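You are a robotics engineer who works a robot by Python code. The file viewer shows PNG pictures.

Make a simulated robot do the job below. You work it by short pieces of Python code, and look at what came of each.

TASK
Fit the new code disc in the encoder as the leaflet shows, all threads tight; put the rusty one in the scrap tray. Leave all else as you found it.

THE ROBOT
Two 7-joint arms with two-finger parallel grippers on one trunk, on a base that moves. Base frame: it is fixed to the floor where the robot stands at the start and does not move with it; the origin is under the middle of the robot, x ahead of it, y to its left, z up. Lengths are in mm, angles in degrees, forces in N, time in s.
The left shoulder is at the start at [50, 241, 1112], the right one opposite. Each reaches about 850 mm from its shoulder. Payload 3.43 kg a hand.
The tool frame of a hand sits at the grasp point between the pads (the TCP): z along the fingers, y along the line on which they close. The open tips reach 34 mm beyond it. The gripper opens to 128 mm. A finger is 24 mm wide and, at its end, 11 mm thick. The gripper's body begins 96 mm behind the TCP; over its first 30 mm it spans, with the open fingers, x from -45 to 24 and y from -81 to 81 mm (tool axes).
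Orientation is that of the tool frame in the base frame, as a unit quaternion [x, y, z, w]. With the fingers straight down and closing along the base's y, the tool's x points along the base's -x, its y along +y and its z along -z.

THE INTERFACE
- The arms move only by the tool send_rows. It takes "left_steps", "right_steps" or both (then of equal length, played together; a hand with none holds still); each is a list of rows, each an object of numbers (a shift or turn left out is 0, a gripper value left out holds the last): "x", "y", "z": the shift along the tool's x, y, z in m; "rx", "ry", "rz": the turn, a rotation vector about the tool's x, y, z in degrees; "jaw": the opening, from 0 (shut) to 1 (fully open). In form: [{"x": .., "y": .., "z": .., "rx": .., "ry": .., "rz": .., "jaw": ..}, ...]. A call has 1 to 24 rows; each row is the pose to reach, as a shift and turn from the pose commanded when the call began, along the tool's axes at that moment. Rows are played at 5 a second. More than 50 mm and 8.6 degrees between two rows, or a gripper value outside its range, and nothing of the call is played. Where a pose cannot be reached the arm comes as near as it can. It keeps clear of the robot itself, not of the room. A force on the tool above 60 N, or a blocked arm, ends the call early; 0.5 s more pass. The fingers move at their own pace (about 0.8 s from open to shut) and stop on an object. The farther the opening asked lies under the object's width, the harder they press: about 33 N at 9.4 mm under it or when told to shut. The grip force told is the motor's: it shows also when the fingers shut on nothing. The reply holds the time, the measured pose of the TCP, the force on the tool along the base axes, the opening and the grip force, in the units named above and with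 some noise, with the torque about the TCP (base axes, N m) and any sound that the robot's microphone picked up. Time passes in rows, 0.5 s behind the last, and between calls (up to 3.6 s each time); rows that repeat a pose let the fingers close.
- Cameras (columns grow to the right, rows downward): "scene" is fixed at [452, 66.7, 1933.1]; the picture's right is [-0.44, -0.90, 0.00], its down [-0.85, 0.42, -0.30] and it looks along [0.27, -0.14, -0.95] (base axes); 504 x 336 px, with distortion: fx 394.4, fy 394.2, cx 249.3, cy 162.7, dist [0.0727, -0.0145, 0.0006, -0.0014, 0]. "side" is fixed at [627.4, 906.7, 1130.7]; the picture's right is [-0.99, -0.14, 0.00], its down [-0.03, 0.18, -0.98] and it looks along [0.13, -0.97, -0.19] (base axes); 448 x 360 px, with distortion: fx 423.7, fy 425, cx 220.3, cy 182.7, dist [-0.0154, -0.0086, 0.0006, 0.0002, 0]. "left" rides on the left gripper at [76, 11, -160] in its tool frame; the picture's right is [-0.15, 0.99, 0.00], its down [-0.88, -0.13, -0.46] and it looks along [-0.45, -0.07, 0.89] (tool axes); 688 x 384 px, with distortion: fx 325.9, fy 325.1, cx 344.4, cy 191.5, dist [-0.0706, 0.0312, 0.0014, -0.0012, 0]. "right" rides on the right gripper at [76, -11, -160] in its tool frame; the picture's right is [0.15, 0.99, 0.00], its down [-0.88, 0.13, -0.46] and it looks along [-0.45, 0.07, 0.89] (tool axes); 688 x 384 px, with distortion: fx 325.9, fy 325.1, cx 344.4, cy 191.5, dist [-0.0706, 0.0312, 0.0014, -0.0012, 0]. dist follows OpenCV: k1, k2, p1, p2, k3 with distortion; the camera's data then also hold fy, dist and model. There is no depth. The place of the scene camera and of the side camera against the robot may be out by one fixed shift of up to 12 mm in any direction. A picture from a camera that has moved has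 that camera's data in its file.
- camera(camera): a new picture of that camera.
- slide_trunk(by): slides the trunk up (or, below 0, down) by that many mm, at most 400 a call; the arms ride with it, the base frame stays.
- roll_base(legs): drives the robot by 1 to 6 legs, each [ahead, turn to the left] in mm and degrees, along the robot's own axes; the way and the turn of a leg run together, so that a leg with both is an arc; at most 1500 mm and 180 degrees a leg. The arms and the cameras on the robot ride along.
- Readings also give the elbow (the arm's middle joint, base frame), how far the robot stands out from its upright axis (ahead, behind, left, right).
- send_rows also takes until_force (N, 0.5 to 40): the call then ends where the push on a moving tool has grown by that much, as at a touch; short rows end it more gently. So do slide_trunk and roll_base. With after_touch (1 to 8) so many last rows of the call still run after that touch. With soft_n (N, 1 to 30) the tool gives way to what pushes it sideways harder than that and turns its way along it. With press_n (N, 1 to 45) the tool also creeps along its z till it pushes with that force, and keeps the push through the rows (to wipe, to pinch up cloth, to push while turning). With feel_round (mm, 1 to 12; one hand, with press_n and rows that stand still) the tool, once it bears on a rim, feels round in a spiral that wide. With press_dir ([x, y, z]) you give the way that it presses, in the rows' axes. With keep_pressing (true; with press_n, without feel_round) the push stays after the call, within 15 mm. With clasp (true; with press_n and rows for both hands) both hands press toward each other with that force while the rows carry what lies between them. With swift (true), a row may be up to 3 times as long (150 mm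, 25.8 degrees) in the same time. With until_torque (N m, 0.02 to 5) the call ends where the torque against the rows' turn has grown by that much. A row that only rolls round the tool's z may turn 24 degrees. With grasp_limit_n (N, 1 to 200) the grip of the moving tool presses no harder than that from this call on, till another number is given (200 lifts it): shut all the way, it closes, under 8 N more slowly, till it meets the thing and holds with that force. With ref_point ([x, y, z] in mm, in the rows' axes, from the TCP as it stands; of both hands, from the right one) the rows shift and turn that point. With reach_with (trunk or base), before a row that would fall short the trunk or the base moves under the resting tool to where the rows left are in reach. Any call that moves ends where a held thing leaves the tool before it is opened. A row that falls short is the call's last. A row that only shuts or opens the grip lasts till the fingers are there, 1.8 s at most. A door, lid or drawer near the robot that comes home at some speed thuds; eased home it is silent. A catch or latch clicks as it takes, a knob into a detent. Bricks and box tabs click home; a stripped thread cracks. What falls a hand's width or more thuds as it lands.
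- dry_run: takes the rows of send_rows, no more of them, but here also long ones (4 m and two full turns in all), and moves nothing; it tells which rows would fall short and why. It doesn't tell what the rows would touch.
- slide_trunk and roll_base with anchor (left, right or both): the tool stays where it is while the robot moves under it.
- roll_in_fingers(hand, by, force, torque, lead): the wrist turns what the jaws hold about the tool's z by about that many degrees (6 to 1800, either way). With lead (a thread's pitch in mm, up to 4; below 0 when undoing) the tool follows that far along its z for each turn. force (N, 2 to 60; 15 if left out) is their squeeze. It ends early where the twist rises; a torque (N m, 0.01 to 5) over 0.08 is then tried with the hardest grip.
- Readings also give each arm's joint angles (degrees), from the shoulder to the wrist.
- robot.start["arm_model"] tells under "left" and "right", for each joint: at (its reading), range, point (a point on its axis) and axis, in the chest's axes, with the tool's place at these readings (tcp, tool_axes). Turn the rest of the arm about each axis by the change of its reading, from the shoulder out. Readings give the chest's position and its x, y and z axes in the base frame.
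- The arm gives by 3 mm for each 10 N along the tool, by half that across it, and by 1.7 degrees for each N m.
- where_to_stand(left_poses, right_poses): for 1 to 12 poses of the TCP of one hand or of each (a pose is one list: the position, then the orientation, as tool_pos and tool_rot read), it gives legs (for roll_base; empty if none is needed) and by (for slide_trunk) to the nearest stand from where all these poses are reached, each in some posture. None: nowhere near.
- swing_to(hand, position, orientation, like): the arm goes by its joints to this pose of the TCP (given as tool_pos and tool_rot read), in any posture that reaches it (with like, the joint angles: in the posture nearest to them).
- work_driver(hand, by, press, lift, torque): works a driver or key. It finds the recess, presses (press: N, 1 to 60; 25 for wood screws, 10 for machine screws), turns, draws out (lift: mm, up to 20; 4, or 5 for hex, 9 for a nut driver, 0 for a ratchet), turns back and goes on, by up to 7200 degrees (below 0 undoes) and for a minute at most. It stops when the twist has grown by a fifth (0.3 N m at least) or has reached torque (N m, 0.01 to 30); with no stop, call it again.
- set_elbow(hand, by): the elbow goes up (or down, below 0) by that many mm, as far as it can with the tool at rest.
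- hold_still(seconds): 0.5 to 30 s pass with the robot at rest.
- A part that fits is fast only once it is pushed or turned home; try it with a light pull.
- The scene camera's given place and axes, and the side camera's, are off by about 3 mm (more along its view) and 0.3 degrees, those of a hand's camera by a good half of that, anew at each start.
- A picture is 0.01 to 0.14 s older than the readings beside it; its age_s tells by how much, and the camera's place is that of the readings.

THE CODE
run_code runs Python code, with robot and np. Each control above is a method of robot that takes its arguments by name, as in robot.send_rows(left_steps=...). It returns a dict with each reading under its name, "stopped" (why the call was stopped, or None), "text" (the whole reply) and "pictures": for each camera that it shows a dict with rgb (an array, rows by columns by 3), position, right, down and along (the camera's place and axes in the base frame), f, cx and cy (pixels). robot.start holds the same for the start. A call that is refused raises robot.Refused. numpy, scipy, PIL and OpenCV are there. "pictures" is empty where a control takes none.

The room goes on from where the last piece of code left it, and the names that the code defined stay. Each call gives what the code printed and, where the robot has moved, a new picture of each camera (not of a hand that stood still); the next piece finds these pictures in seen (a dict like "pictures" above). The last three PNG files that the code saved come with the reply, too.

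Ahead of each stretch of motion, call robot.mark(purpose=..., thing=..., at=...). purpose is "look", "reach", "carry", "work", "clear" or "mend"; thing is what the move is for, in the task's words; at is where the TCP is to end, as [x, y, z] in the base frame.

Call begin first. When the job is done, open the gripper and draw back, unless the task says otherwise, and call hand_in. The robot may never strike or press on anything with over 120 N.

Request:
begin()

```text
The code runs in /workdir/runs/start0.
time_s: 0.0
left_tool_pos: [364.8, -73.2, 1013.7]
left_tool_rot: [0.0, 1.0, 0.0, 0.001]
left_contact_force: [-0.7, 0.1, -0.4]
left_torque: [-0.01, 0.0, -0.01]
left_finger_gap: 128.3
left_grasp_force: 0.0
left_joint angles: [103.3, -0.2, -79.0, 88.2, -76.8, 101.1, -89.1]
left_elbow: [351.3, 218.3, 1185.4]
right_tool_pos: [307.3, -412.4, 1015.0]
right_tool_rot: [-0.001, 1.0, -0.001, 0.002]
right_contact_force: [-0.8, 0.1, 0.4]
right_torque: [-0.01, 0.03, 0.03]
right_finger_gap: 128.1
right_grasp_force: 0.0
right_joint angles: [60.3, 88.5, -31.2, 120.4, -74.9, 115.2, -145.1]
right_elbow: [74.4, -549.2, 1117.8]
trunk travel left (down, up): [-283.0, 118.0]
robot x, y, heading: [-0.7, 0.5, 0.1]
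stands out: [419.0, 280.0, 293.0, 612.0]
chest position: [0.5, 0.0, 1112.8]
chest axes: [[1.0, 0.0, 0.0], [0.0, 1.0, 0.0], [0.0, 0.0, 1.0]]
at 0 s; pictures: scene, right, left, side
```

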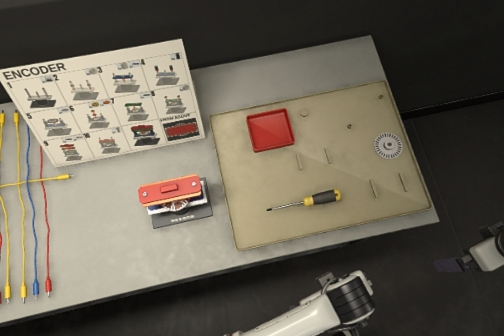

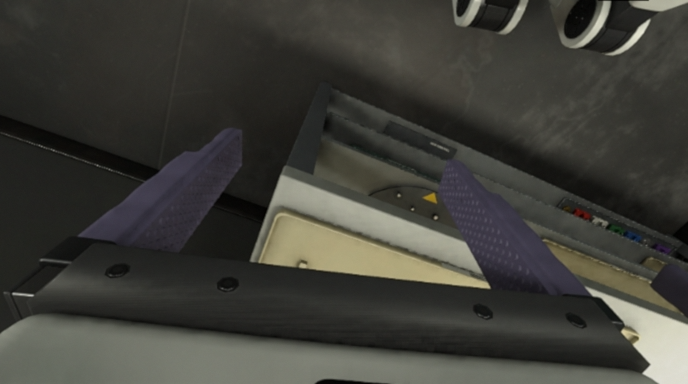

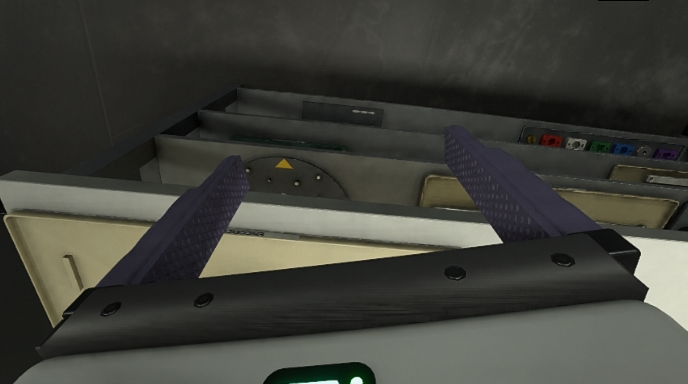

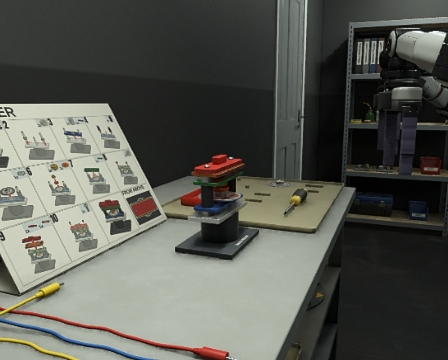

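```python
import cv2, json
from PIL import Image
S=robot.start
print(S.keys())
for k,v in S['pictures'].items():
    print(k,{a:(b if a!='rgb' else b.shape) for a,b in v.items()})
print(json.dumps(S['arm_model'],default=lambda o:np.array(o).tolist()))
def crop(rgb,box,s,name):
    im=Image.fromarray(np.asarray(rgb).astype('uint8')).crop(box)
    im=im.resize((int(im.width*s),int(im.height*s)),Image.LANCZOS); im.save(name)
crop(S['pictures']['scene']['rgb'],(0,30,220,180),6,'a.png')
crop(S['pictures']['scene']['rgb'],(120,70,450,260),4,'b.png')
crop(S['pictures']['side']['rgb'],(0,90,350,300),4,'c.png')
```

```text
dict_keys(['stopped', 'text', 'time_s', 'left_tool_pos', 'left_tool_rot', 'left_contact_force', 'left_torque', 'left_finger_gap', 'left_grasp_force', 'left_joint angles', 'left_elbow', 'right_tool_pos', 'right_tool_rot', 'right_contact_force', 'right_torque', 'right_finger_gap', 'right_grasp_force', 'right_joint angles', 'right_elbow', 'trunk travel left (down, up)', 'robot x, y, heading', 'stands out', 'chest position', 'chest axes', 'pictures', 'arm_model'])
scene {'position': array([ 452. ,   66.7, 1933.1]), 'right': array([-0.4446, -0.8957,  0.    ]), 'down': array([-0.8533,  0.4235, -0.3042]), 'along': array([ 0.2725, -0.1353, -0.9526]), 'f': 394.4, 'cx': 249.3, 'cy': 162.7, 'fy': 394.2, 'dist': array([ 0.0727, -0.0145,  0.0006, -0.0014,  0.    ]), 'model': 'radial', 'age_s': 0.118, 'rgb': (336, 504, 3)}
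right {'position': array([ 230.3, -423.9, 1173.8]), 'right': array([-1.464e-01,  9.892e-01,  8.000e-04]), 'down': array([0.8795, 0.1298, 0.4579]), 'along': array([ 0.4529,  0.0677, -0.889 ]), 'f': 325.9, 'cx': 344.4, 'cy': 191.5, 'fy': 325.1, 'dist': array([-0.0706,  0.0312,  0.0014, -0.0012,  0.    ]), 'model': 'radial', 'age_s': 0.044, 'rgb': (384, 688, 3)}
left {'position': array([ 288.4,  -61.9, 1171.8]), 'right': array([ 0.1464,  0.9892, -0.0015]), 'down': array([ 0.8802, -0.1296,  0.4564]), 'along': array([ 0.4513, -0.0682, -0.8897]), 'f': 325.9, 'cx': 344.4, 'cy': 191.5, 'fy': 325.1, 'dist': array([-0.0706,  0.0312,  0.0014, -0.0012,  0.    ]), 'model': 'radial', 'age_s': 0.037, 'rgb': (384, 688, 3)}
side {'position': array([ 627.4,  906.7, 1130.7]), 'right': array([-0.9908, -0.1355,  0.    ]), 'down': array([-0.0251,  0.1835, -0.9827]), 'along': array([ 0.1331, -0.9736, -0.1852]), 'f': 423.7, 'cx': 220.3, 'cy': 182.7, 'fy': 425.0, 'dist': array([-0.0154, -0.0086,  0.0006,  0.0002,  0.    ]), 'model': 'radial', 'age_s': 0.124, 'rgb': (360, 448, 3)}
{"left": {"at": [103.34, -0.19, -79.01, 88.17, -76.77, 101.06, -89.07], "range": [[-66.0, 170.0], [-23.0, 147.0], [-147.0, 147.0], [2.0, 144.0], [-164.0, 164.0], [-115.0, 115.0], [-172.0, 172.0]], "point": [[50.0, 176.8, 0.0], [50.0, 241.2, 0.0], [140.5, 240.8, 21.5], [350.7, 220.5, 75.2], [368.6, 126.9, 98.1], [365.4, -73.3, 137.3], [365.4, -73.3, 82.3]], "axis": [[0.0, -1.0, 0.0], [-0.2307, 0.0, 0.973], [-0.973, 0.0033, -0.2307], [0.2258, -0.1906, -0.9553], [0.0159, 0.9813, -0.192], [0.9999, -0.0162, 0.0], [0.0, 0.0001, 1.0]], "slides": [false, false, false, false, false, false, false], "tcp": [365.4, -73.3, -98.7], "tool_axes": [[-1.0, -0.0001, 0.0], [-0.0001, 1.0, -0.0001], [0.0, -0.0001, -1.0]]}, "right": {"at": [60.34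, 88.51, -31.21, 120.44, -74.95, 115.16, -145.08], "range": [[-66.0, 170.0], [-23.0, 147.0], [-147.0, 147.0], [2.0, 144.0], [-164.0, 164.0], [-115.0, 115.0], [-172.0, 172.0]], "point": [[50.0, -176.7, 0.0], [50.0, -241.1, 0.0], [52.1, -334.1, -1.2], [74.5, -550.8, 5.7], [154.9, -518.1, 51.4], [306.2, -412.5, 138.3], [306.3, -412.5, 83.3]], "axis": [[0.0, -1.0, 0.0], [-0.4949, 0.0, -0.8689], [0.0226, -0.9997, -0.0129], [-0.4864, -0.0222, 0.8735], [0.7416, 0.5181, 0.4262], [-0.5725, 0.8199, -0.0006], [0.0012, 0.0001, -1.0]], "slides": [false, false, false, false, false, false, false], "tcp": [306.5, -412.4, -97.7], "tool_axes": [[-1.0, 0.0, -0.0012], [0.0, 1.0, 0.0001], [0.0012, 0.0001, -1.0]]}}
at 0 s; pictures: a.png, b.png, c.png
```

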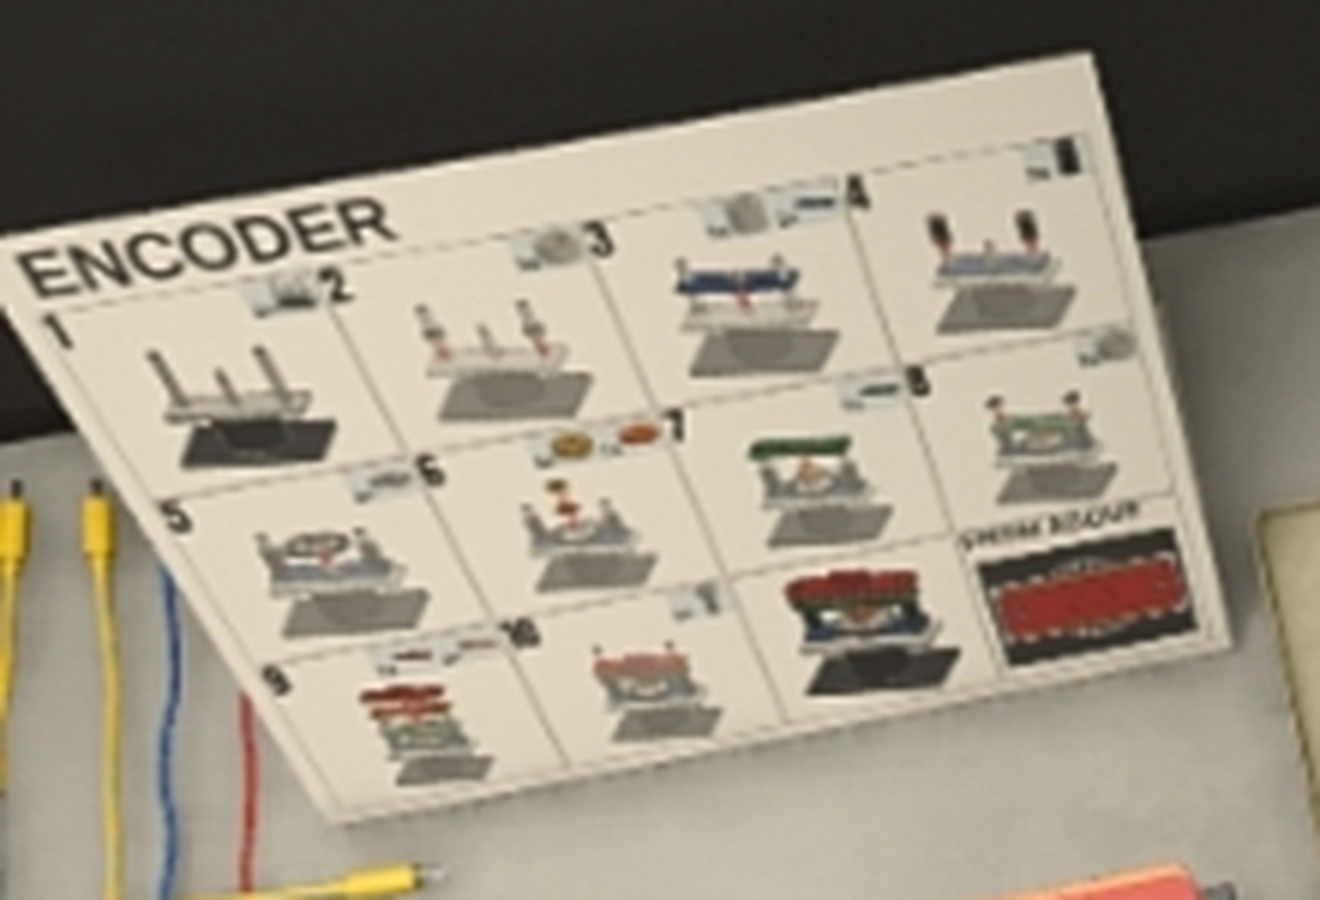

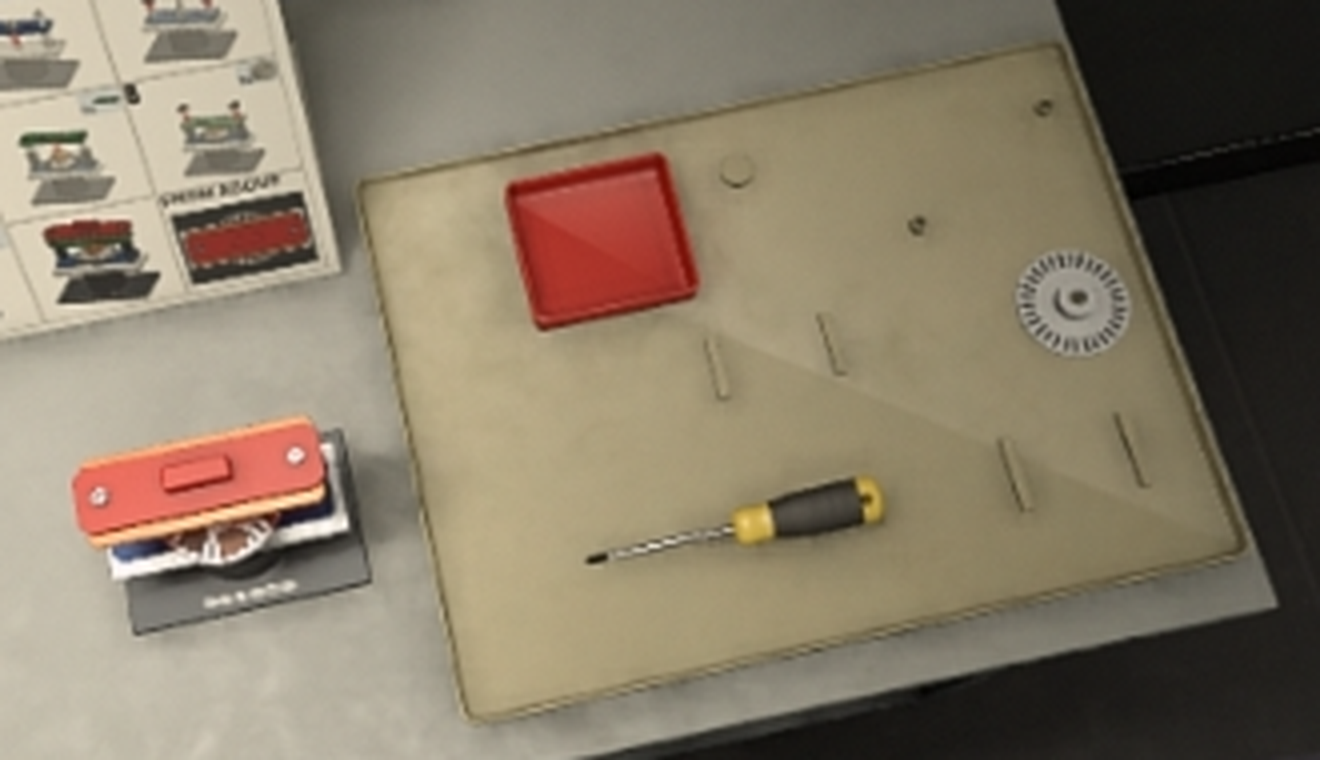

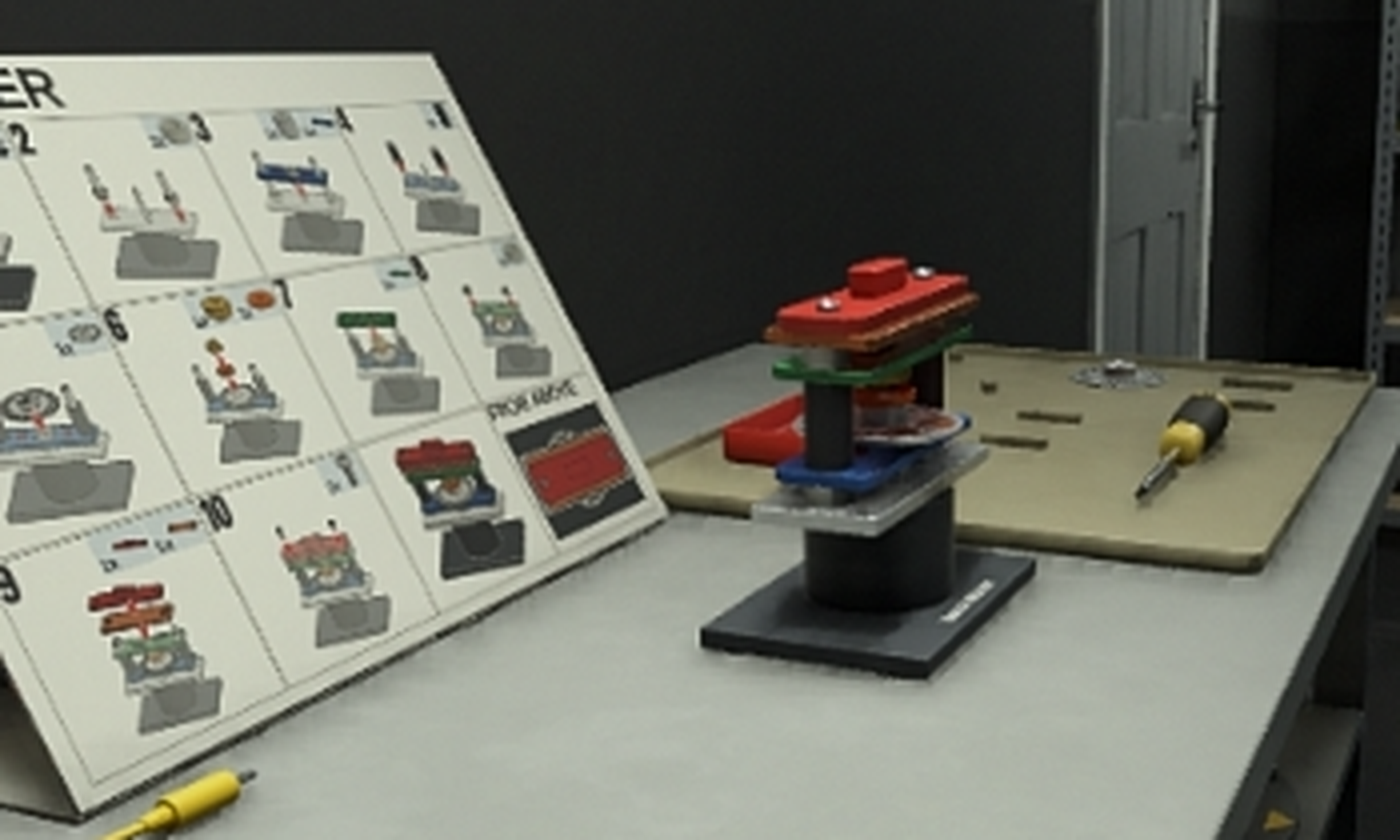

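```python
from scipy.spatial.transform import Rotation as Rot
def grab(cam,n=6):
    ps=[robot.camera(camera=cam)['pictures'][cam] for _ in range(n)]
    p=dict(ps[-1]); p['rgb']=np.mean([q['rgb'].astype(float) for q in ps],0)
    return p
def KD(p): return np.array([[p['f'],0,p['cx']],[0,p.get('fy',p['f']),p['cy']],[0,0,1.]]),np.array(p['dist'],float)
def CR(p): return np.array([p['right'],p['down'],p['along']],float)
def ray(p,uv):
    K,D=KD(p)
    n=cv2.undistortPointsIter(np.array([[uv]],float),K,D,None,None,(3,100,1e-9))[0,0]
    d=CR(p).T@np.array([n[0],n[1],1.]); return np.array(p['position'],float),d/np.linalg.norm(d)
def onz(p,uv,z):
    o,d=ray(p,uv); return o+d*(z-o[2])/d[2]
def proj(p,X):
    K,D=KD(p); X=np.atleast_2d(np.array(X,float)); c=(X-p['position'])@CR(p).T
    return cv2.projectPoints(c.reshape(-1,1,3),np.zeros(3),np.zeros(3),K,D)[0].reshape(-1,2)
def tri(*obs):
    A=np.zeros((3,3));b=np.zeros(3);rs=[]
    for p,uv in obs:
        o,d=ray(p,uv);M=np.eye(3)-np.outer(d,d);A+=M;b+=M@o;rs.append((o,M))
    X=np.linalg.solve(A,b); return X.round(1),[round(float(np.linalg.norm(M@(X-o))),1) for o,M in rs]
def crop(rgb,box,s,name,grid=0,gamma=1):
    a=np.clip(np.asarray(rgb,float),0,255); a=255*(a/255)**gamma
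    x0,y0,x1,y1=box
    a=a[y0:y1,x0:x1].astype('float32')
    a=np.clip(cv2.resize(a,None,fx=s,fy=s,interpolation=cv2.INTER_CUBIC),0,255).astype('uint8').copy()
    if grid:
        for x in range(-(-x0//grid)*grid,x1,grid):
            X=int((x-x0+.5)*s); cv2.line(a,(X,0),(X,12),(0,255,255),1); cv2.putText(a,str(x),(X+2,24),0,.45,(0,255,255),1)
            for y in range(-(-y0//grid)*grid,y1,grid):
                Y=int((y-y0+.5)*s); cv2.drawMarker(a,(X,Y),(0,255,255),cv2.MARKER_CROSS,5,1)
        for y in range(-(-y0//grid)*grid,y1,grid):
            Y=int((y-y0+.5)*s); cv2.line(a,(0,Y),(12,Y),(0,255,255),1); cv2.putText(a,str(y),(14,Y+4),0,.45,(0,255,255),1)
    Image.fromarray(a).save(name)
sc0=grab('scene',10); sd0=grab('side',10)
crop(sc0['rgb'],(125,165,225,235),12,'a.png',10)
crop(sd0['rgb'],(165,145,270,265),9,'b.png',10)
crop(sd0['rgb'],(0,100,170,300),6,'c.png')
```

```text
at 0 s; pictures: a.png, b.png, c.png
```

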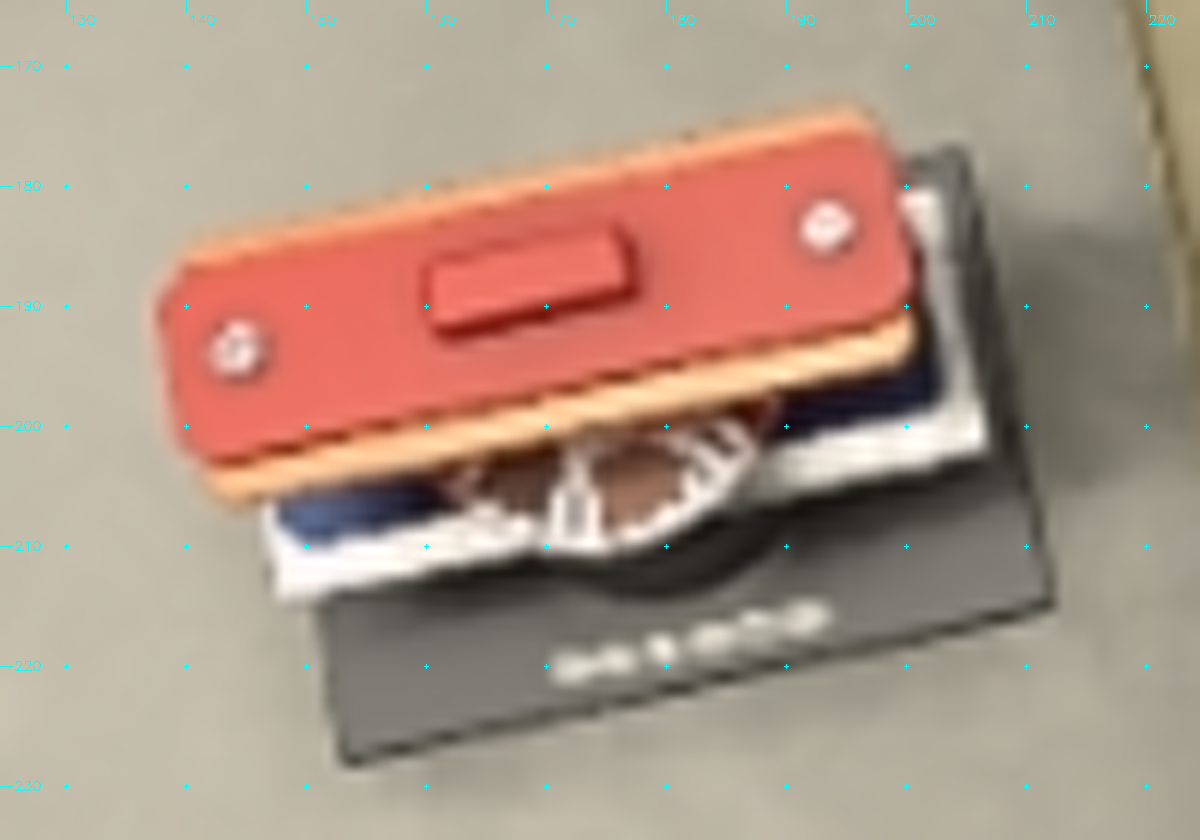

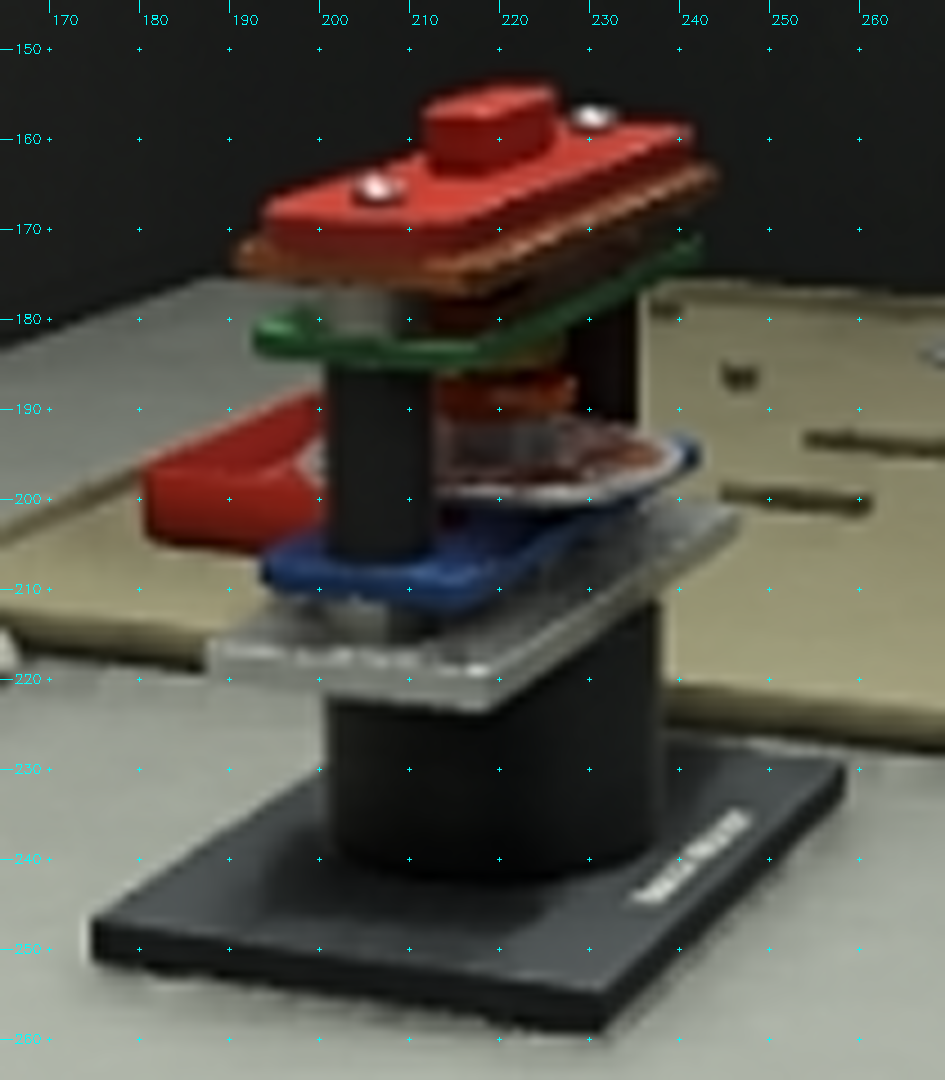

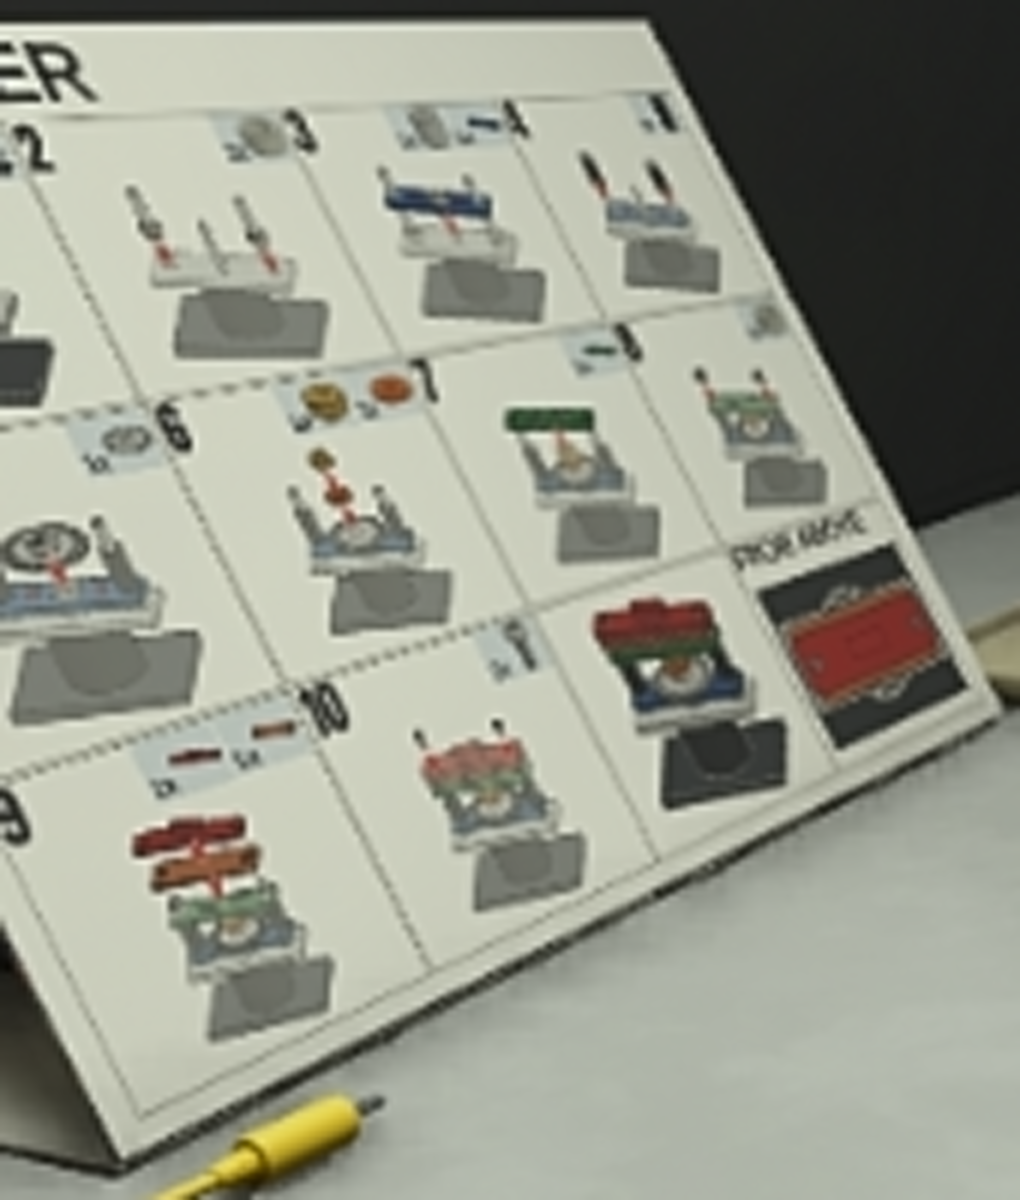

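```python
print('screwL',tri((sc0,(143.7,193.2)),(sd0,(206.0,164.8))))
print('screwR',tri((sc0,(192.9,182.9)),(sd0,(229.9,157.0))))
print('base near-left',tri((sc0,(152.6,227.4)),(sd0,(230.7,254.6))))
print('base near-right',tri((sc0,(211.8,214.0)),(sd0,(258.0,228.8))))
crop(sc0['rgb'],(200,70,440,260),6,'a.png',10)
crop(sd0['rgb'],(160,165,360,245),7,'b.png',10)
```

```text
screwL (array([ 752. ,  192.2, 1026.2]), [2.1, 2.1])
screwR (array([ 723.5,   79.8, 1026.1]), [2.3, 2.3])
base near-left (array([704.4, 226.2, 878.3]), [1.9, 1.9])
base near-right (array([666.2,  71.6, 878.9]), [2.4, 2.4])
at 0 s; pictures: a.png, b.png
```

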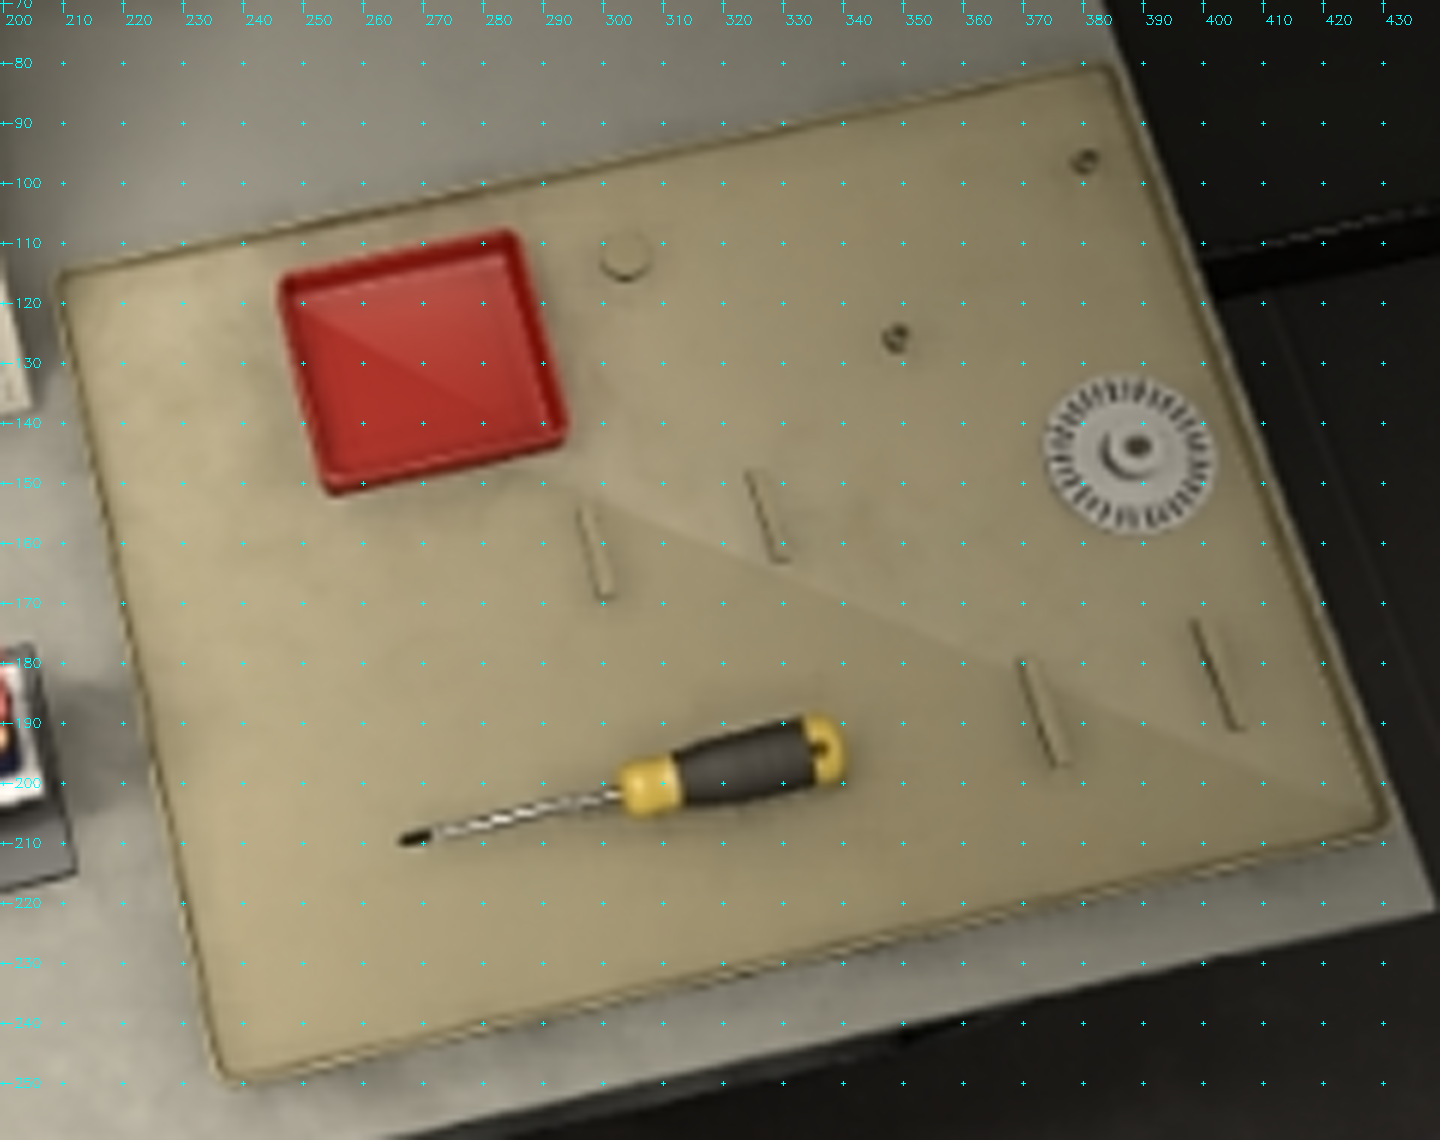

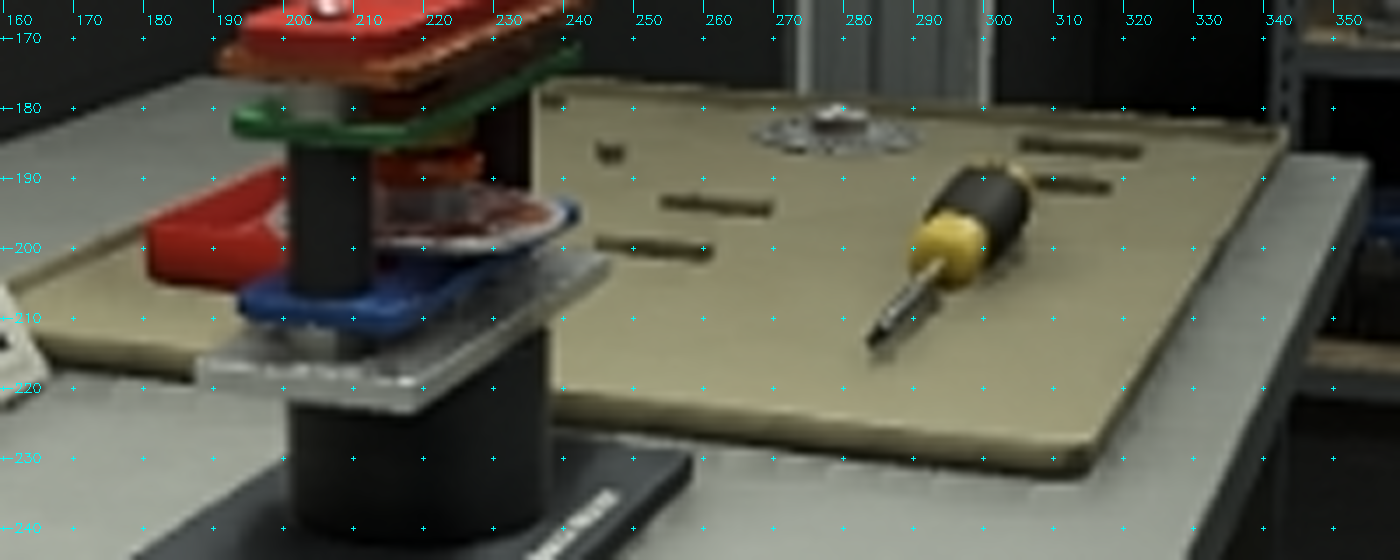

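```python
for n,a,b in [('tip',(265.9,209.8),(283.6,213.8)),('disc hub top',(389,143.7),(279.4,180.4)),('cup1',(349.2,125.2),(246.7,185.5)),('cup2',(380.7,95.8),(238.3,178.2)),
  ('rib a near',(300.2,168.6),(261,199.7)),('rib b near',(329.8,162.4),(269.8,193.7)),('rib b far',(325.5,147.6),(254.2,192.6)),('rib c near',(376.5,196.8),(318,190.8)),('rib d near',(406,190.6),(322.3,185.5)),('rib d far',(399.4,172.6),(305.3,184.4)),
  ('mat near-left',(236.5,249.8),(314.8,228.6)),('mat near-right',(430.6,206.6),(343.6,182.7)),('table corner',(438.8,221),(355,187.7)),('yellow front',(303,201.8),(293.7,202.5))]:
    print(n,tri((sc0,a),(sd0,b)))
zt=873
for n,a,z in [('boss',(303.7,111.8),878),('tray',(269.5,129.5),895),('tray c1',(245.5,116),895),('tray c2',(285,107.5),895),('tray c3',(294.5,142.5),895),('tray c4',(253.5,152),895),('handle end',(340,194),888),('handle yel',(312,199.5),888),('disc l',(373.4,145.3),878),('disc r',(402.2,145.3),878),
 ('leaflet BR',(205,138),870),('leaflet BL',(55.5,167.3),870),('table near',(265,259),870)]:
    print(n,onz(sc0,a,z).round(1))
print('leaf top R',tri((sc0,(181.6,38.6)),(sd0,(107.8,103))), 'leaf bot R',tri((sc0,(205,138)),(sd0,(166.5,218.5))),'leaf bot L',tri((sc0,(55.5,167.3)),(sd0,(20,294))))
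# heights along left post
for v in [164.8,167,172,175,180.5,183,206,209,214,218]:
    o,d=ray(sd0,(206,v)); t=(192.2-o[1])/d[1]; print(v,(o+d*t).round(1))
```

```text
tip (array([612.6, -64. , 876.5]), [1.8, 1.8])
disc hub top (array([ 624. , -459. ,  884.1]), [3.6, 3.6])
cup1 (array([ 724.5, -391.7,  877.7]), [2.9, 2.9])
cup2 (array([ 763.7, -521.7,  877.2]), [3.5, 3.5])
rib a near (array([ 672.2, -202.9,  877. ]), [3.1, 3.1])
rib b near (array([ 651.1, -285.9,  876.3]), [3.5, 3.5])
rib b far (array([ 695.6, -297.4,  875.7]), [2.9, 2.9])
rib c near (array([ 510.2, -350. ,  875.2]), [3.2, 3.2])
rib d near (array([ 489.9, -430. ,  876.2]), [3.2, 3.2])
rib d far (array([ 541.3, -442.4,  876. ]), [2.7, 2.7])
mat near-left (array([551.6,  53.4, 878.4]), [2.9, 2.9])
mat near-right (array([ 422.6, -460.6,  881.3]), [5.1, 5.1])
table corner (array([ 382.9, -466.2,  864.7]), [2.6, 2.6])
yellow front (array([ 586.5, -163.4,  881. ]), [2.1, 2.1])
boss [ 823.1 -295.1  878. ]
tray [ 812.1 -176.1  895. ]
tray c1 [ 879.9 -133.6  895. ]
tray c2 [ 853.1 -247.6  895. ]
tray c3 [ 745.9 -220.9  895. ]
tray c4 [ 771.8 -105.2  895. ]
handle end [ 562.3 -261.9  888. ]
handle yel [ 582.5 -186.9  888. ]
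disc l [ 644. -421.  878.]
disc r [ 608.2 -492.8  878. ]
leaflet BR [879.9  -3.2 870. ]
leaflet BL [982.9 402.3 870. ]
table near [501.   -3.6 870. ]
leaf top R (array([1022.1,  -41.8, 1131.9]), [3.2, 3.2]) leaf bot R (array([877.3,  -3.2, 872.1]), [1.6, 1.6]) leaf bot L (array([980.3, 401.1, 870.8]), [2.0, 2.0])
164.8 [ 750.   192.2 1025.5]
167 [ 750.   192.2 1021.7]
172 [ 750.1  192.2 1013. ]
175 [ 750.1  192.2 1007.7]
180.5 [750.2 192.2 998. ]
183 [750.2 192.2 993.6]
206 [750.5 192.2 952.6]
209 [750.5 192.2 947.2]
214 [750.6 192.2 938.1]
218 [750.6 192.2 930.8]
at 0 s; pictures: none, as the robot has not moved
```

```python
pr=S['pictures']['right'];pl=S['pictures']['left']
for uv in [(455,20),(500,33),(525,10),(600,53),(650,20),(555,20)]:
    print(uv,onz(pr,uv,60).round(0),onz(pr,uv,120).round(0))
print('bench corner',onz(pr,(283,167),868).round(0),'edge',onz(pl,(10,172),868).round(0),onz(pl,(680,232),868).round(0))
print('shelf',onz(pr,(325,83),100).round(0),onz(pl,(243,86),100).round(0))
crop(pr['rgb'],(250,0,688,260),3,'a.png',gamma=.6)
ang=np.radians(-14.1); W=np.array([np.cos(ang),np.sin(ang),0]); U=np.array([-np.sin(ang),np.cos(ang),0]); Z=np.array([0,0,1.])
def B(w,u,z): return W*w+U*u+Z*z
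def toB(p): p=np.array(p,float); return np.array([p@W,p@U,p[2]])
def Rdown(yaw): # yaw: heading (deg, base) ; yaw=0 -> tool x=-X, y=+Y
    return Rot.from_euler('z',yaw,degrees=True)*Rot.from_quat([0,1,0,0])
def pose(p,R): return list(map(float,p))+list(map(float,R.as_quat()))
print(robot.where_to_stand(right_poses=[pose((738,136,1000),Rdown(76)),pose((624,-459,900),Rdown(-14)),pose((812,-176,910),Rdown(-14))],left_poses=[pose((752,192,1200),Rdown(-14)),pose((723,80,1200),Rdown(-14))])['text'])
print(robot.where_to_stand(right_poses=[pose((823,-295,905),Rdown(-14)),pose((763,-521,905),Rdown(-14))])['text'])
```

```text
(455, 20) [157. -88.  60.] [ 161. -106.  120.]
(500, 33) [169.  64.  60.] [172.  37. 120.]
(525, 10) [ 94. 118.  60.] [101.  89. 120.]
(600, 53) [170. 412.  60.] [174. 367. 120.]
(650, 20) [ 57. 520.  60.] [ 67. 469. 120.]
(555, 20) [104. 223.  60.] [111. 188. 120.]
bench corner [ 367. -467.  868.] edge [ 368. -431.  868.] [552. 296. 868.]
shelf [ 401. -460.  100.] [ 407. -410.  100.]
legs: None
by: None
legs: [[0.0, -45.0], [212.1, 0.0], [0.0, 75.0]]
by: 0.0
at 0 s; pictures: scene, side, a.png
```

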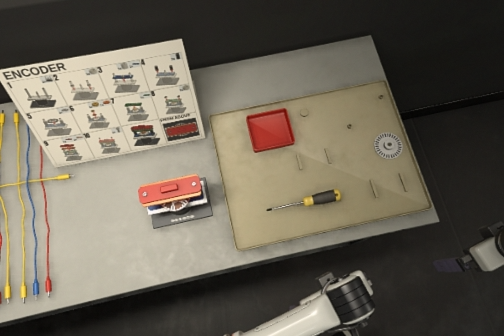

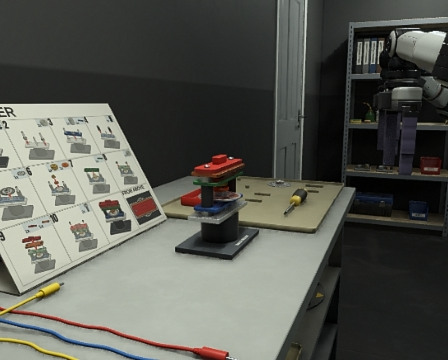

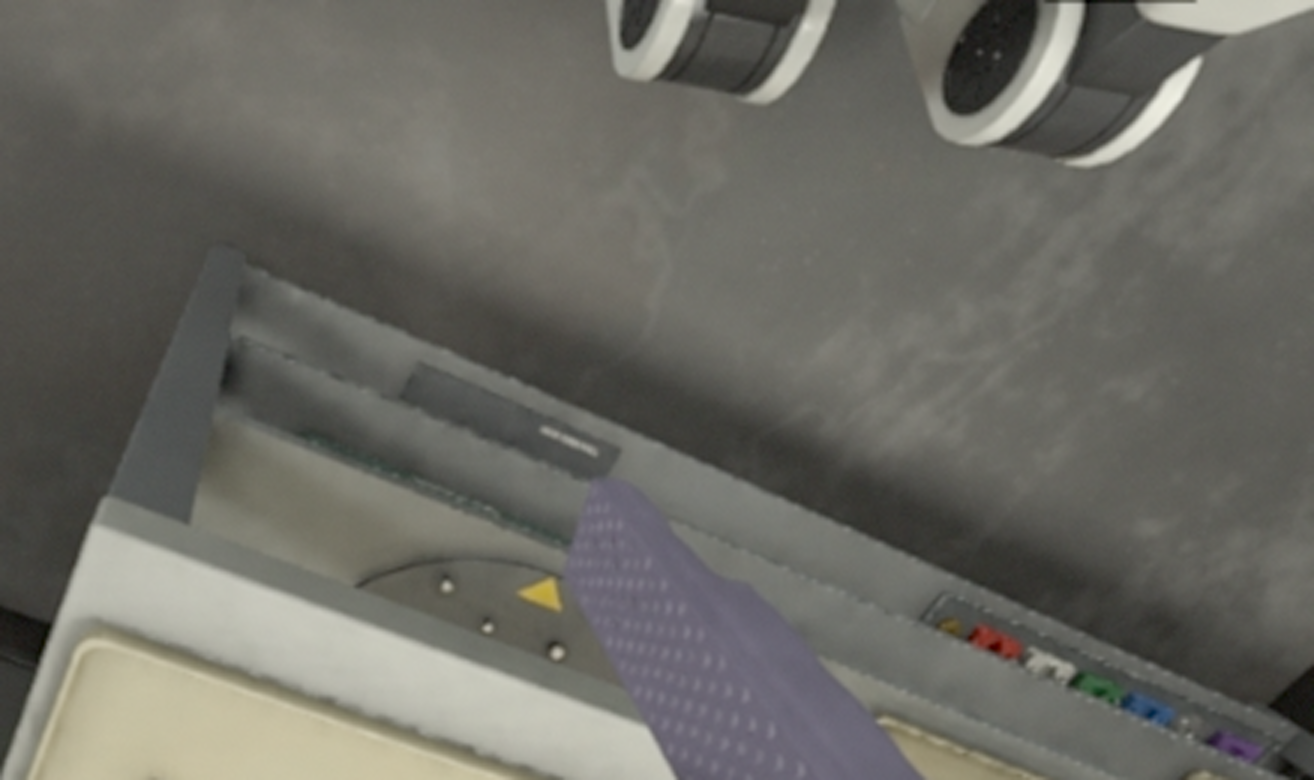

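```python
def stand_of(legs):
    x=y=h=0
    for a,t in legs:
        x+=a*np.cos(np.radians(h+t/2)); y+=a*np.sin(np.radians(h+t/2)); h+=t
    return toB([x,y,0])[:2].round(0),round(h+14.1,1)
for w,u in [(830,28),(900,0),(950,0),(1000,0),(1100,0),(950,100)]:
    r=robot.where_to_stand(right_poses=[pose(B(w,u,905),Rdown(-14))])
    print(w,u,r.get('legs'),r.get('by'),stand_of(r['legs']) if r.get('legs') else None)
for w in [700,740,780,820]:
    r=robot.where_to_stand(right_poses=[pose(B(w,-100,905),Rdown(-14))],left_poses=[pose(B(w,382,905),Rdown(-14))])
    print(w,r.get('legs'),r.get('by'),stand_of(r['legs']) if r.get('legs') else None)
```

```text
830 28 [[0.0, 18.4], [237.2, 0.0], [0.0, -3.4]] 0.0 (array([200., 127.]), 29.1)
900 0 [[0.0, 18.4], [237.2, 0.0], [0.0, 11.6]] 0.0 (array([200., 127.]), 44.1)
950 0 [[0.0, 18.4], [237.2, 0.0], [0.0, 41.6]] 0.0 (array([200., 127.]), 74.1)
1000 0 [[0.0, 18.4], [237.2, 0.0], [0.0, 41.6]] 0.0 (array([200., 127.]), 74.1)
1100 0 None None None
950 100 [[0.0, 18.4], [237.2, 0.0], [0.0, 41.6]] 0.0 (array([200., 127.]), 74.1)
700 [[0.0, 18.4], [237.2, 0.0], [0.0, -33.4]] 0.0 (array([200., 127.]), -0.9)
740 [[0.0, 18.4], [237.2, 0.0], [0.0, -33.4]] 0.0 (array([200., 127.]), -0.9)
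780 [[0.0, 18.4], [237.2, 0.0], [0.0, -33.4]] 0.0 (array([200., 127.]), -0.9)
820 [[0.0, 18.4], [237.2, 0.0], [0.0, -33.4]] 0.0 (array([200., 127.]), -0.9)
at 0 s; pictures: scene, side
```

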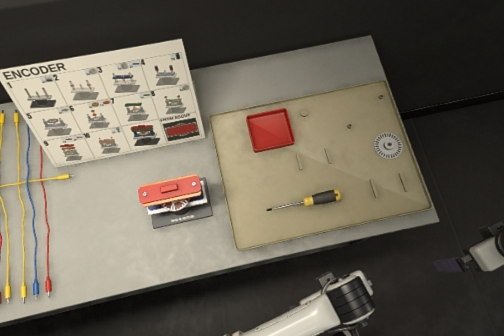

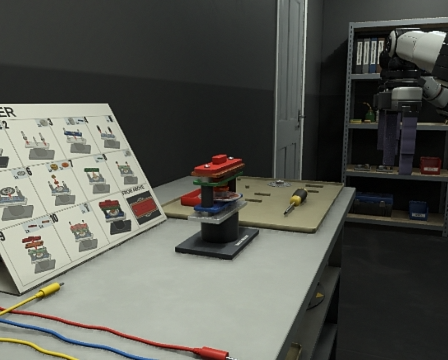

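```python
AM=S['arm_model']
def fk(hand,q,full=False):
    m=AM[hand]; R=np.eye(3); t=np.zeros(3); pts=[];axs=[]
    for i in range(7):
        p=np.array(m['point'][i]); a=np.array(m['axis'][i]); a=a/np.linalg.norm(a)
        pts.append(R@p+t); axs.append(R@a)
        Ri=Rot.from_rotvec(a*np.radians(q[i]-m['at'][i])).as_matrix()
        t=R@(p-Ri@p)+t; R=R@Ri
    P=R@np.array(m['tcp'])+t; RR=R@np.array(m['tool_axes']).T
    return (P,RR,np.array(pts),np.array(axs)) if full else (P,RR)
def ik(hand,P,R,q0,it=150,cen=0.0):
    rg=np.array(AM[hand]['range']); q=np.array(q0,float); R=R.as_matrix() if isinstance(R,Rot) else R
    mid=rg.mean(1); half=(rg[:,1]-rg[:,0])/2
    for k in range(it):
        p,r,pts,axs=fk(hand,q,True)
        e=np.r_[(P-p)/300,Rot.from_matrix(R@r.T).as_rotvec()]
        J=np.vstack([np.cross(axs,p-pts).T/300,axs.T])
        Ji=J.T@np.linalg.inv(J@J.T+1e-3*np.eye(6))
        dq=Ji@e
        if cen and k<it-20:
            s=(q-mid)/half; dq+=(np.eye(7)-Ji@J)@(-cen*s**5)
        n=np.abs(dq).max(); 
        if n>.25: dq*=.25/n
        q=np.clip(q+np.degrees(dq),rg[:,0]+1,rg[:,1]-1)
        if not cen and np.linalg.norm(e)<1e-4: break
    p,r=fk(hand,q)
    return q,np.linalg.norm(P-p),np.degrees(np.linalg.norm(Rot.from_matrix(R@r.T).as_rotvec()))
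def tochest(P,R,st):
    c,h=st; Rh=Rot.from_euler('z',h,degrees=True)
    return Rh.inv().apply(np.array(P)-c),Rh.inv()*R
st=(B(185,190,1230),-4.)
def test(hand,P,R,st,q0=None):
    p,r=tochest(P,R,st); q,e,a=ik(hand,p,r,q0 if q0 is not None else S[hand+'_joint angles'],80,.3)
    el=fk(hand,q,True)[2][3]
    return q.round(0).tolist(),round(e,1),round(a,1),el.round(0).tolist()
for n,P,y in [('enc',B(682,312,1040),76),('enc',B(682,312,980),76),('enc',B(682,312,980),-14),('enc',B(682,312,980),-104),('encL',B(682,370,1050),76),('tray',B(830,28,920),76),('tray',B(830,28,920),-14),('disc',B(717,-292,910),-14),('disc',B(717,-292,910),76),('ab',B(713,-77,905),76),('cd',B(606,-255,905),76),('drv',B(609,-50,905),76),('drv',B(609,-50,905),-104),('cup1',B(798,-202,910),-14),('boss',B(870,-84,910),-14)]:
    print(n,y,test('right',P,Rdown(y),st))
for n,P,y in [('sL',B(682,370,1200),-14),('sR',B(682,254,1200),-14),('sR',B(682,254,1200),76),('sR',B(682,254,1200),-104),('sR',B(682,254,1240),-14)]:
    print(n,y,test('left',P,Rdown(y),st))
```

```text
enc 76 ([94.0, 1.0, -87.0, 64.0, -88.0, 95.0, -171.0], np.float64(0.1), np.float64(25.4), [360.0, -226.0, 21.0])
enc 76 ([90.0, 1.0, -92.0, 65.0, -89.0, 88.0, -171.0], np.float64(0.1), np.float64(25.2), [360.0, -227.0, -2.0])
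enc -14 ([93.0, 1.0, -98.0, 65.0, -83.0, 84.0, -106.0], np.float64(0.0), np.float64(0.0), [360.0, -226.0, 16.0])
enc -104 ([94.0, 1.0, -99.0, 65.0, -83.0, 84.0, -16.0], np.float64(0.0), np.float64(0.0), [360.0, -225.0, 17.0])
encL 76 ([95.0, -13.0, -87.0, 46.0, -88.0, 95.0, -171.0], np.float64(0.2), np.float64(30.6), [347.0, -154.0, 28.0])
tray 76 ([84.0, 30.0, -94.0, 54.0, -90.0, 82.0, -171.0], np.float64(0.4), np.float64(64.5), [328.0, -377.0, -30.0])
tray -14 ([84.0, 30.0, -94.0, 54.0, -90.0, 81.0, -146.0], np.float64(0.0), np.float64(0.0), [328.0, -377.0, -30.0])
disc -14 ([70.0, 75.0, -80.0, 73.0, -92.0, 80.0, -171.0], np.float64(0.0), np.float64(1.4), [145.0, -535.0, -31.0])
disc 76 ([64.0, 75.0, -72.0, 73.0, -94.0, 81.0, -171.0], np.float64(0.5), np.float64(91.4), [143.0, -535.0, -38.0])
ab 76 ([85.0, 60.0, -100.0, 94.0, -93.0, 76.0, -171.0], np.float64(0.3), np.float64(55.1), [220.0, -501.0, -17.0])
cd 76 ([37.0, 94.0, -56.0, 105.0, -92.0, 71.0, -171.0], np.float64(0.5), np.float64(76.8), [56.0, -552.0, 11.0])
drv 76 ([91.0, 69.0, -108.0, 119.0, -99.0, 74.0, -171.0], np.float64(0.2), np.float64(37.6), [180.0, -523.0, -5.0])
drv -104 ([69.0, 70.0, -83.0, 119.0, -103.0, 82.0, -30.0], np.float64(0.0), np.float64(0.0), [169.0, -525.0, -44.0])
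cup1 -14 ([80.0, 56.0, -89.0, 58.0, -91.0, 80.0, -168.0], np.float64(0.0), np.float64(0.0), [238.0, -486.0, -34.0])
boss -14 ([82.0, 28.0, -90.0, 29.0, -90.0, 82.0, -170.0], np.float64(0.0), np.float64(0.0), [329.0, -371.0, -41.0])
sL -14 ([119.0, 15.0, -99.0, 65.0, -64.0, 100.0, -140.0], np.float64(0.0), np.float64(0.0), [319.0, 303.0, 143.0])
sR -14 ([118.0, -2.0, -97.0, 54.0, -62.0, 100.0, -134.0], np.float64(0.0), np.float64(0.0), [324.0, 211.0, 144.0])
sR 76 ([120.0, -2.0, -101.0, 54.0, -59.0, 98.0, -45.0], np.float64(0.0), np.float64(0.0), [319.0, 209.0, 152.0])
sR -104 ([106.0, -3.0, -72.0, 54.0, -87.0, 113.0, -171.0], np.float64(0.4), np.float64(48.8), [345.0, 206.0, 89.0])
sR -14 ([122.0, -5.0, -97.0, 46.0, -60.0, 105.0, -137.0], np.float64(0.0), np.float64(0.0), [312.0, 194.0, 159.0])
at 0 s; pictures: none, as the robot has not moved
```

```python
def show(r,hands=('left','right')):
    print('t',r.get('time_s'),'stopped:',r.get('stopped'))
    for h in hands:
        if h+'_tool_pos' in r:
            print(h,'pos',r[h+'_tool_pos'],'B',toB(r[h+'_tool_pos']).round(1),'rot',r[h+'_tool_rot'],'F',r[h+'_contact_force'],'T',r[h+'_torque'],'gap',r[h+'_finger_gap'],'grip',r[h+'_grasp_force'],'q',r[h+'_joint angles'])
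tgt=B(183,190,0); hd=np.degrees(np.arctan2(tgt[1],tgt[0])); ds=float(np.hypot(*tgt[:2]))
robot.mark(purpose='reach',thing='screwdriver',at=[498,-292,1125])
r=robot.slide_trunk(by=110); print(r['text'])
r=robot.roll_base(legs=[[0,hd],[ds,0],[0,-4-hd]]); print(r['text'])
```

```text
time_s: 1.9
left_tool_pos: [365.3, -73.6, 1123.0]
left_tool_rot: [0.0, 1.0, 0.0, 0.001]
left_contact_force: [0.0, -0.1, 0.2]
left_torque: [-0.03, 0.01, 0.01]
left_finger_gap: 128.3
left_grasp_force: 0.1
left_joint angles: [103.7, -0.2, -79.0, 88.1, -76.4, 101.1, -89.1]
left_elbow: [348.7, 221.0, 1297.3]
right_tool_pos: [306.4, -413.2, 1123.4]
right_tool_rot: [-0.001, 1.0, -0.001, 0.001]
right_contact_force: [-0.5, 0.7, -0.8]
right_torque: [0.03, 0.01, -0.04]
right_finger_gap: 128.1
right_grasp_force: 0.2
right_joint angles: [69.9, 88.6, -40.5, 120.2, -74.6, 115.4, -145.0]
right_elbow: [74.9, -553.9, 1227.1]
trunk travel left (down, up): [-393.0, 8.0]
robot x, y, heading: [-0.7, 0.5, 0.1]
stands out: [419.0, 280.0, 293.0, 612.0]
chest position: [-0.0, -0.1, 1218.7]
chest axes: [[1.0, 0.0, -0.0002], [0.0, 1.0, 0.0001], [0.0002, -0.0001, 1.0]]
time_s: 7.3
left_tool_pos: [585.3, 38.7, 1123.7]
left_tool_rot: [0.042, 0.999, 0.0, 0.0]
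left_contact_force: [0.8, 0.4, -1.2]
left_torque: [0.01, 0.03, 0.0]
left_finger_gap: 128.3
left_grasp_force: 0.1
left_joint angles: [103.7, -0.2, -78.9, 88.0, -76.4, 101.1, -89.1]
left_elbow: [593.5, 330.5, 1296.6]
right_tool_pos: [498.1, -296.6, 1124.0]
right_tool_rot: [0.044, 0.999, -0.001, 0.001]
right_contact_force: [-0.5, 1.2, -1.1]
right_torque: [0.0, 0.03, 0.03]
right_finger_gap: 128.1
right_grasp_force: 0.1
right_joint angles: [69.9, 88.5, -40.3, 120.1, -74.6, 115.5, -145.1]
right_elbow: [257.3, -414.9, 1223.9]
trunk travel left (down, up): [-391.0, 11.0]
robot x, y, heading: [230.2, 138.7, -5.0]
stands out: [419.0, 280.0, 293.0, 612.0]
chest position: [228.0, 140.3, 1219.3]
chest axes: [[0.9964, -0.0847, 0.0001], [0.0847, 0.9964, 0.0002], [-0.0001, -0.0001, 1.0]]
at 7 s; pictures: scene, right, left, side
```

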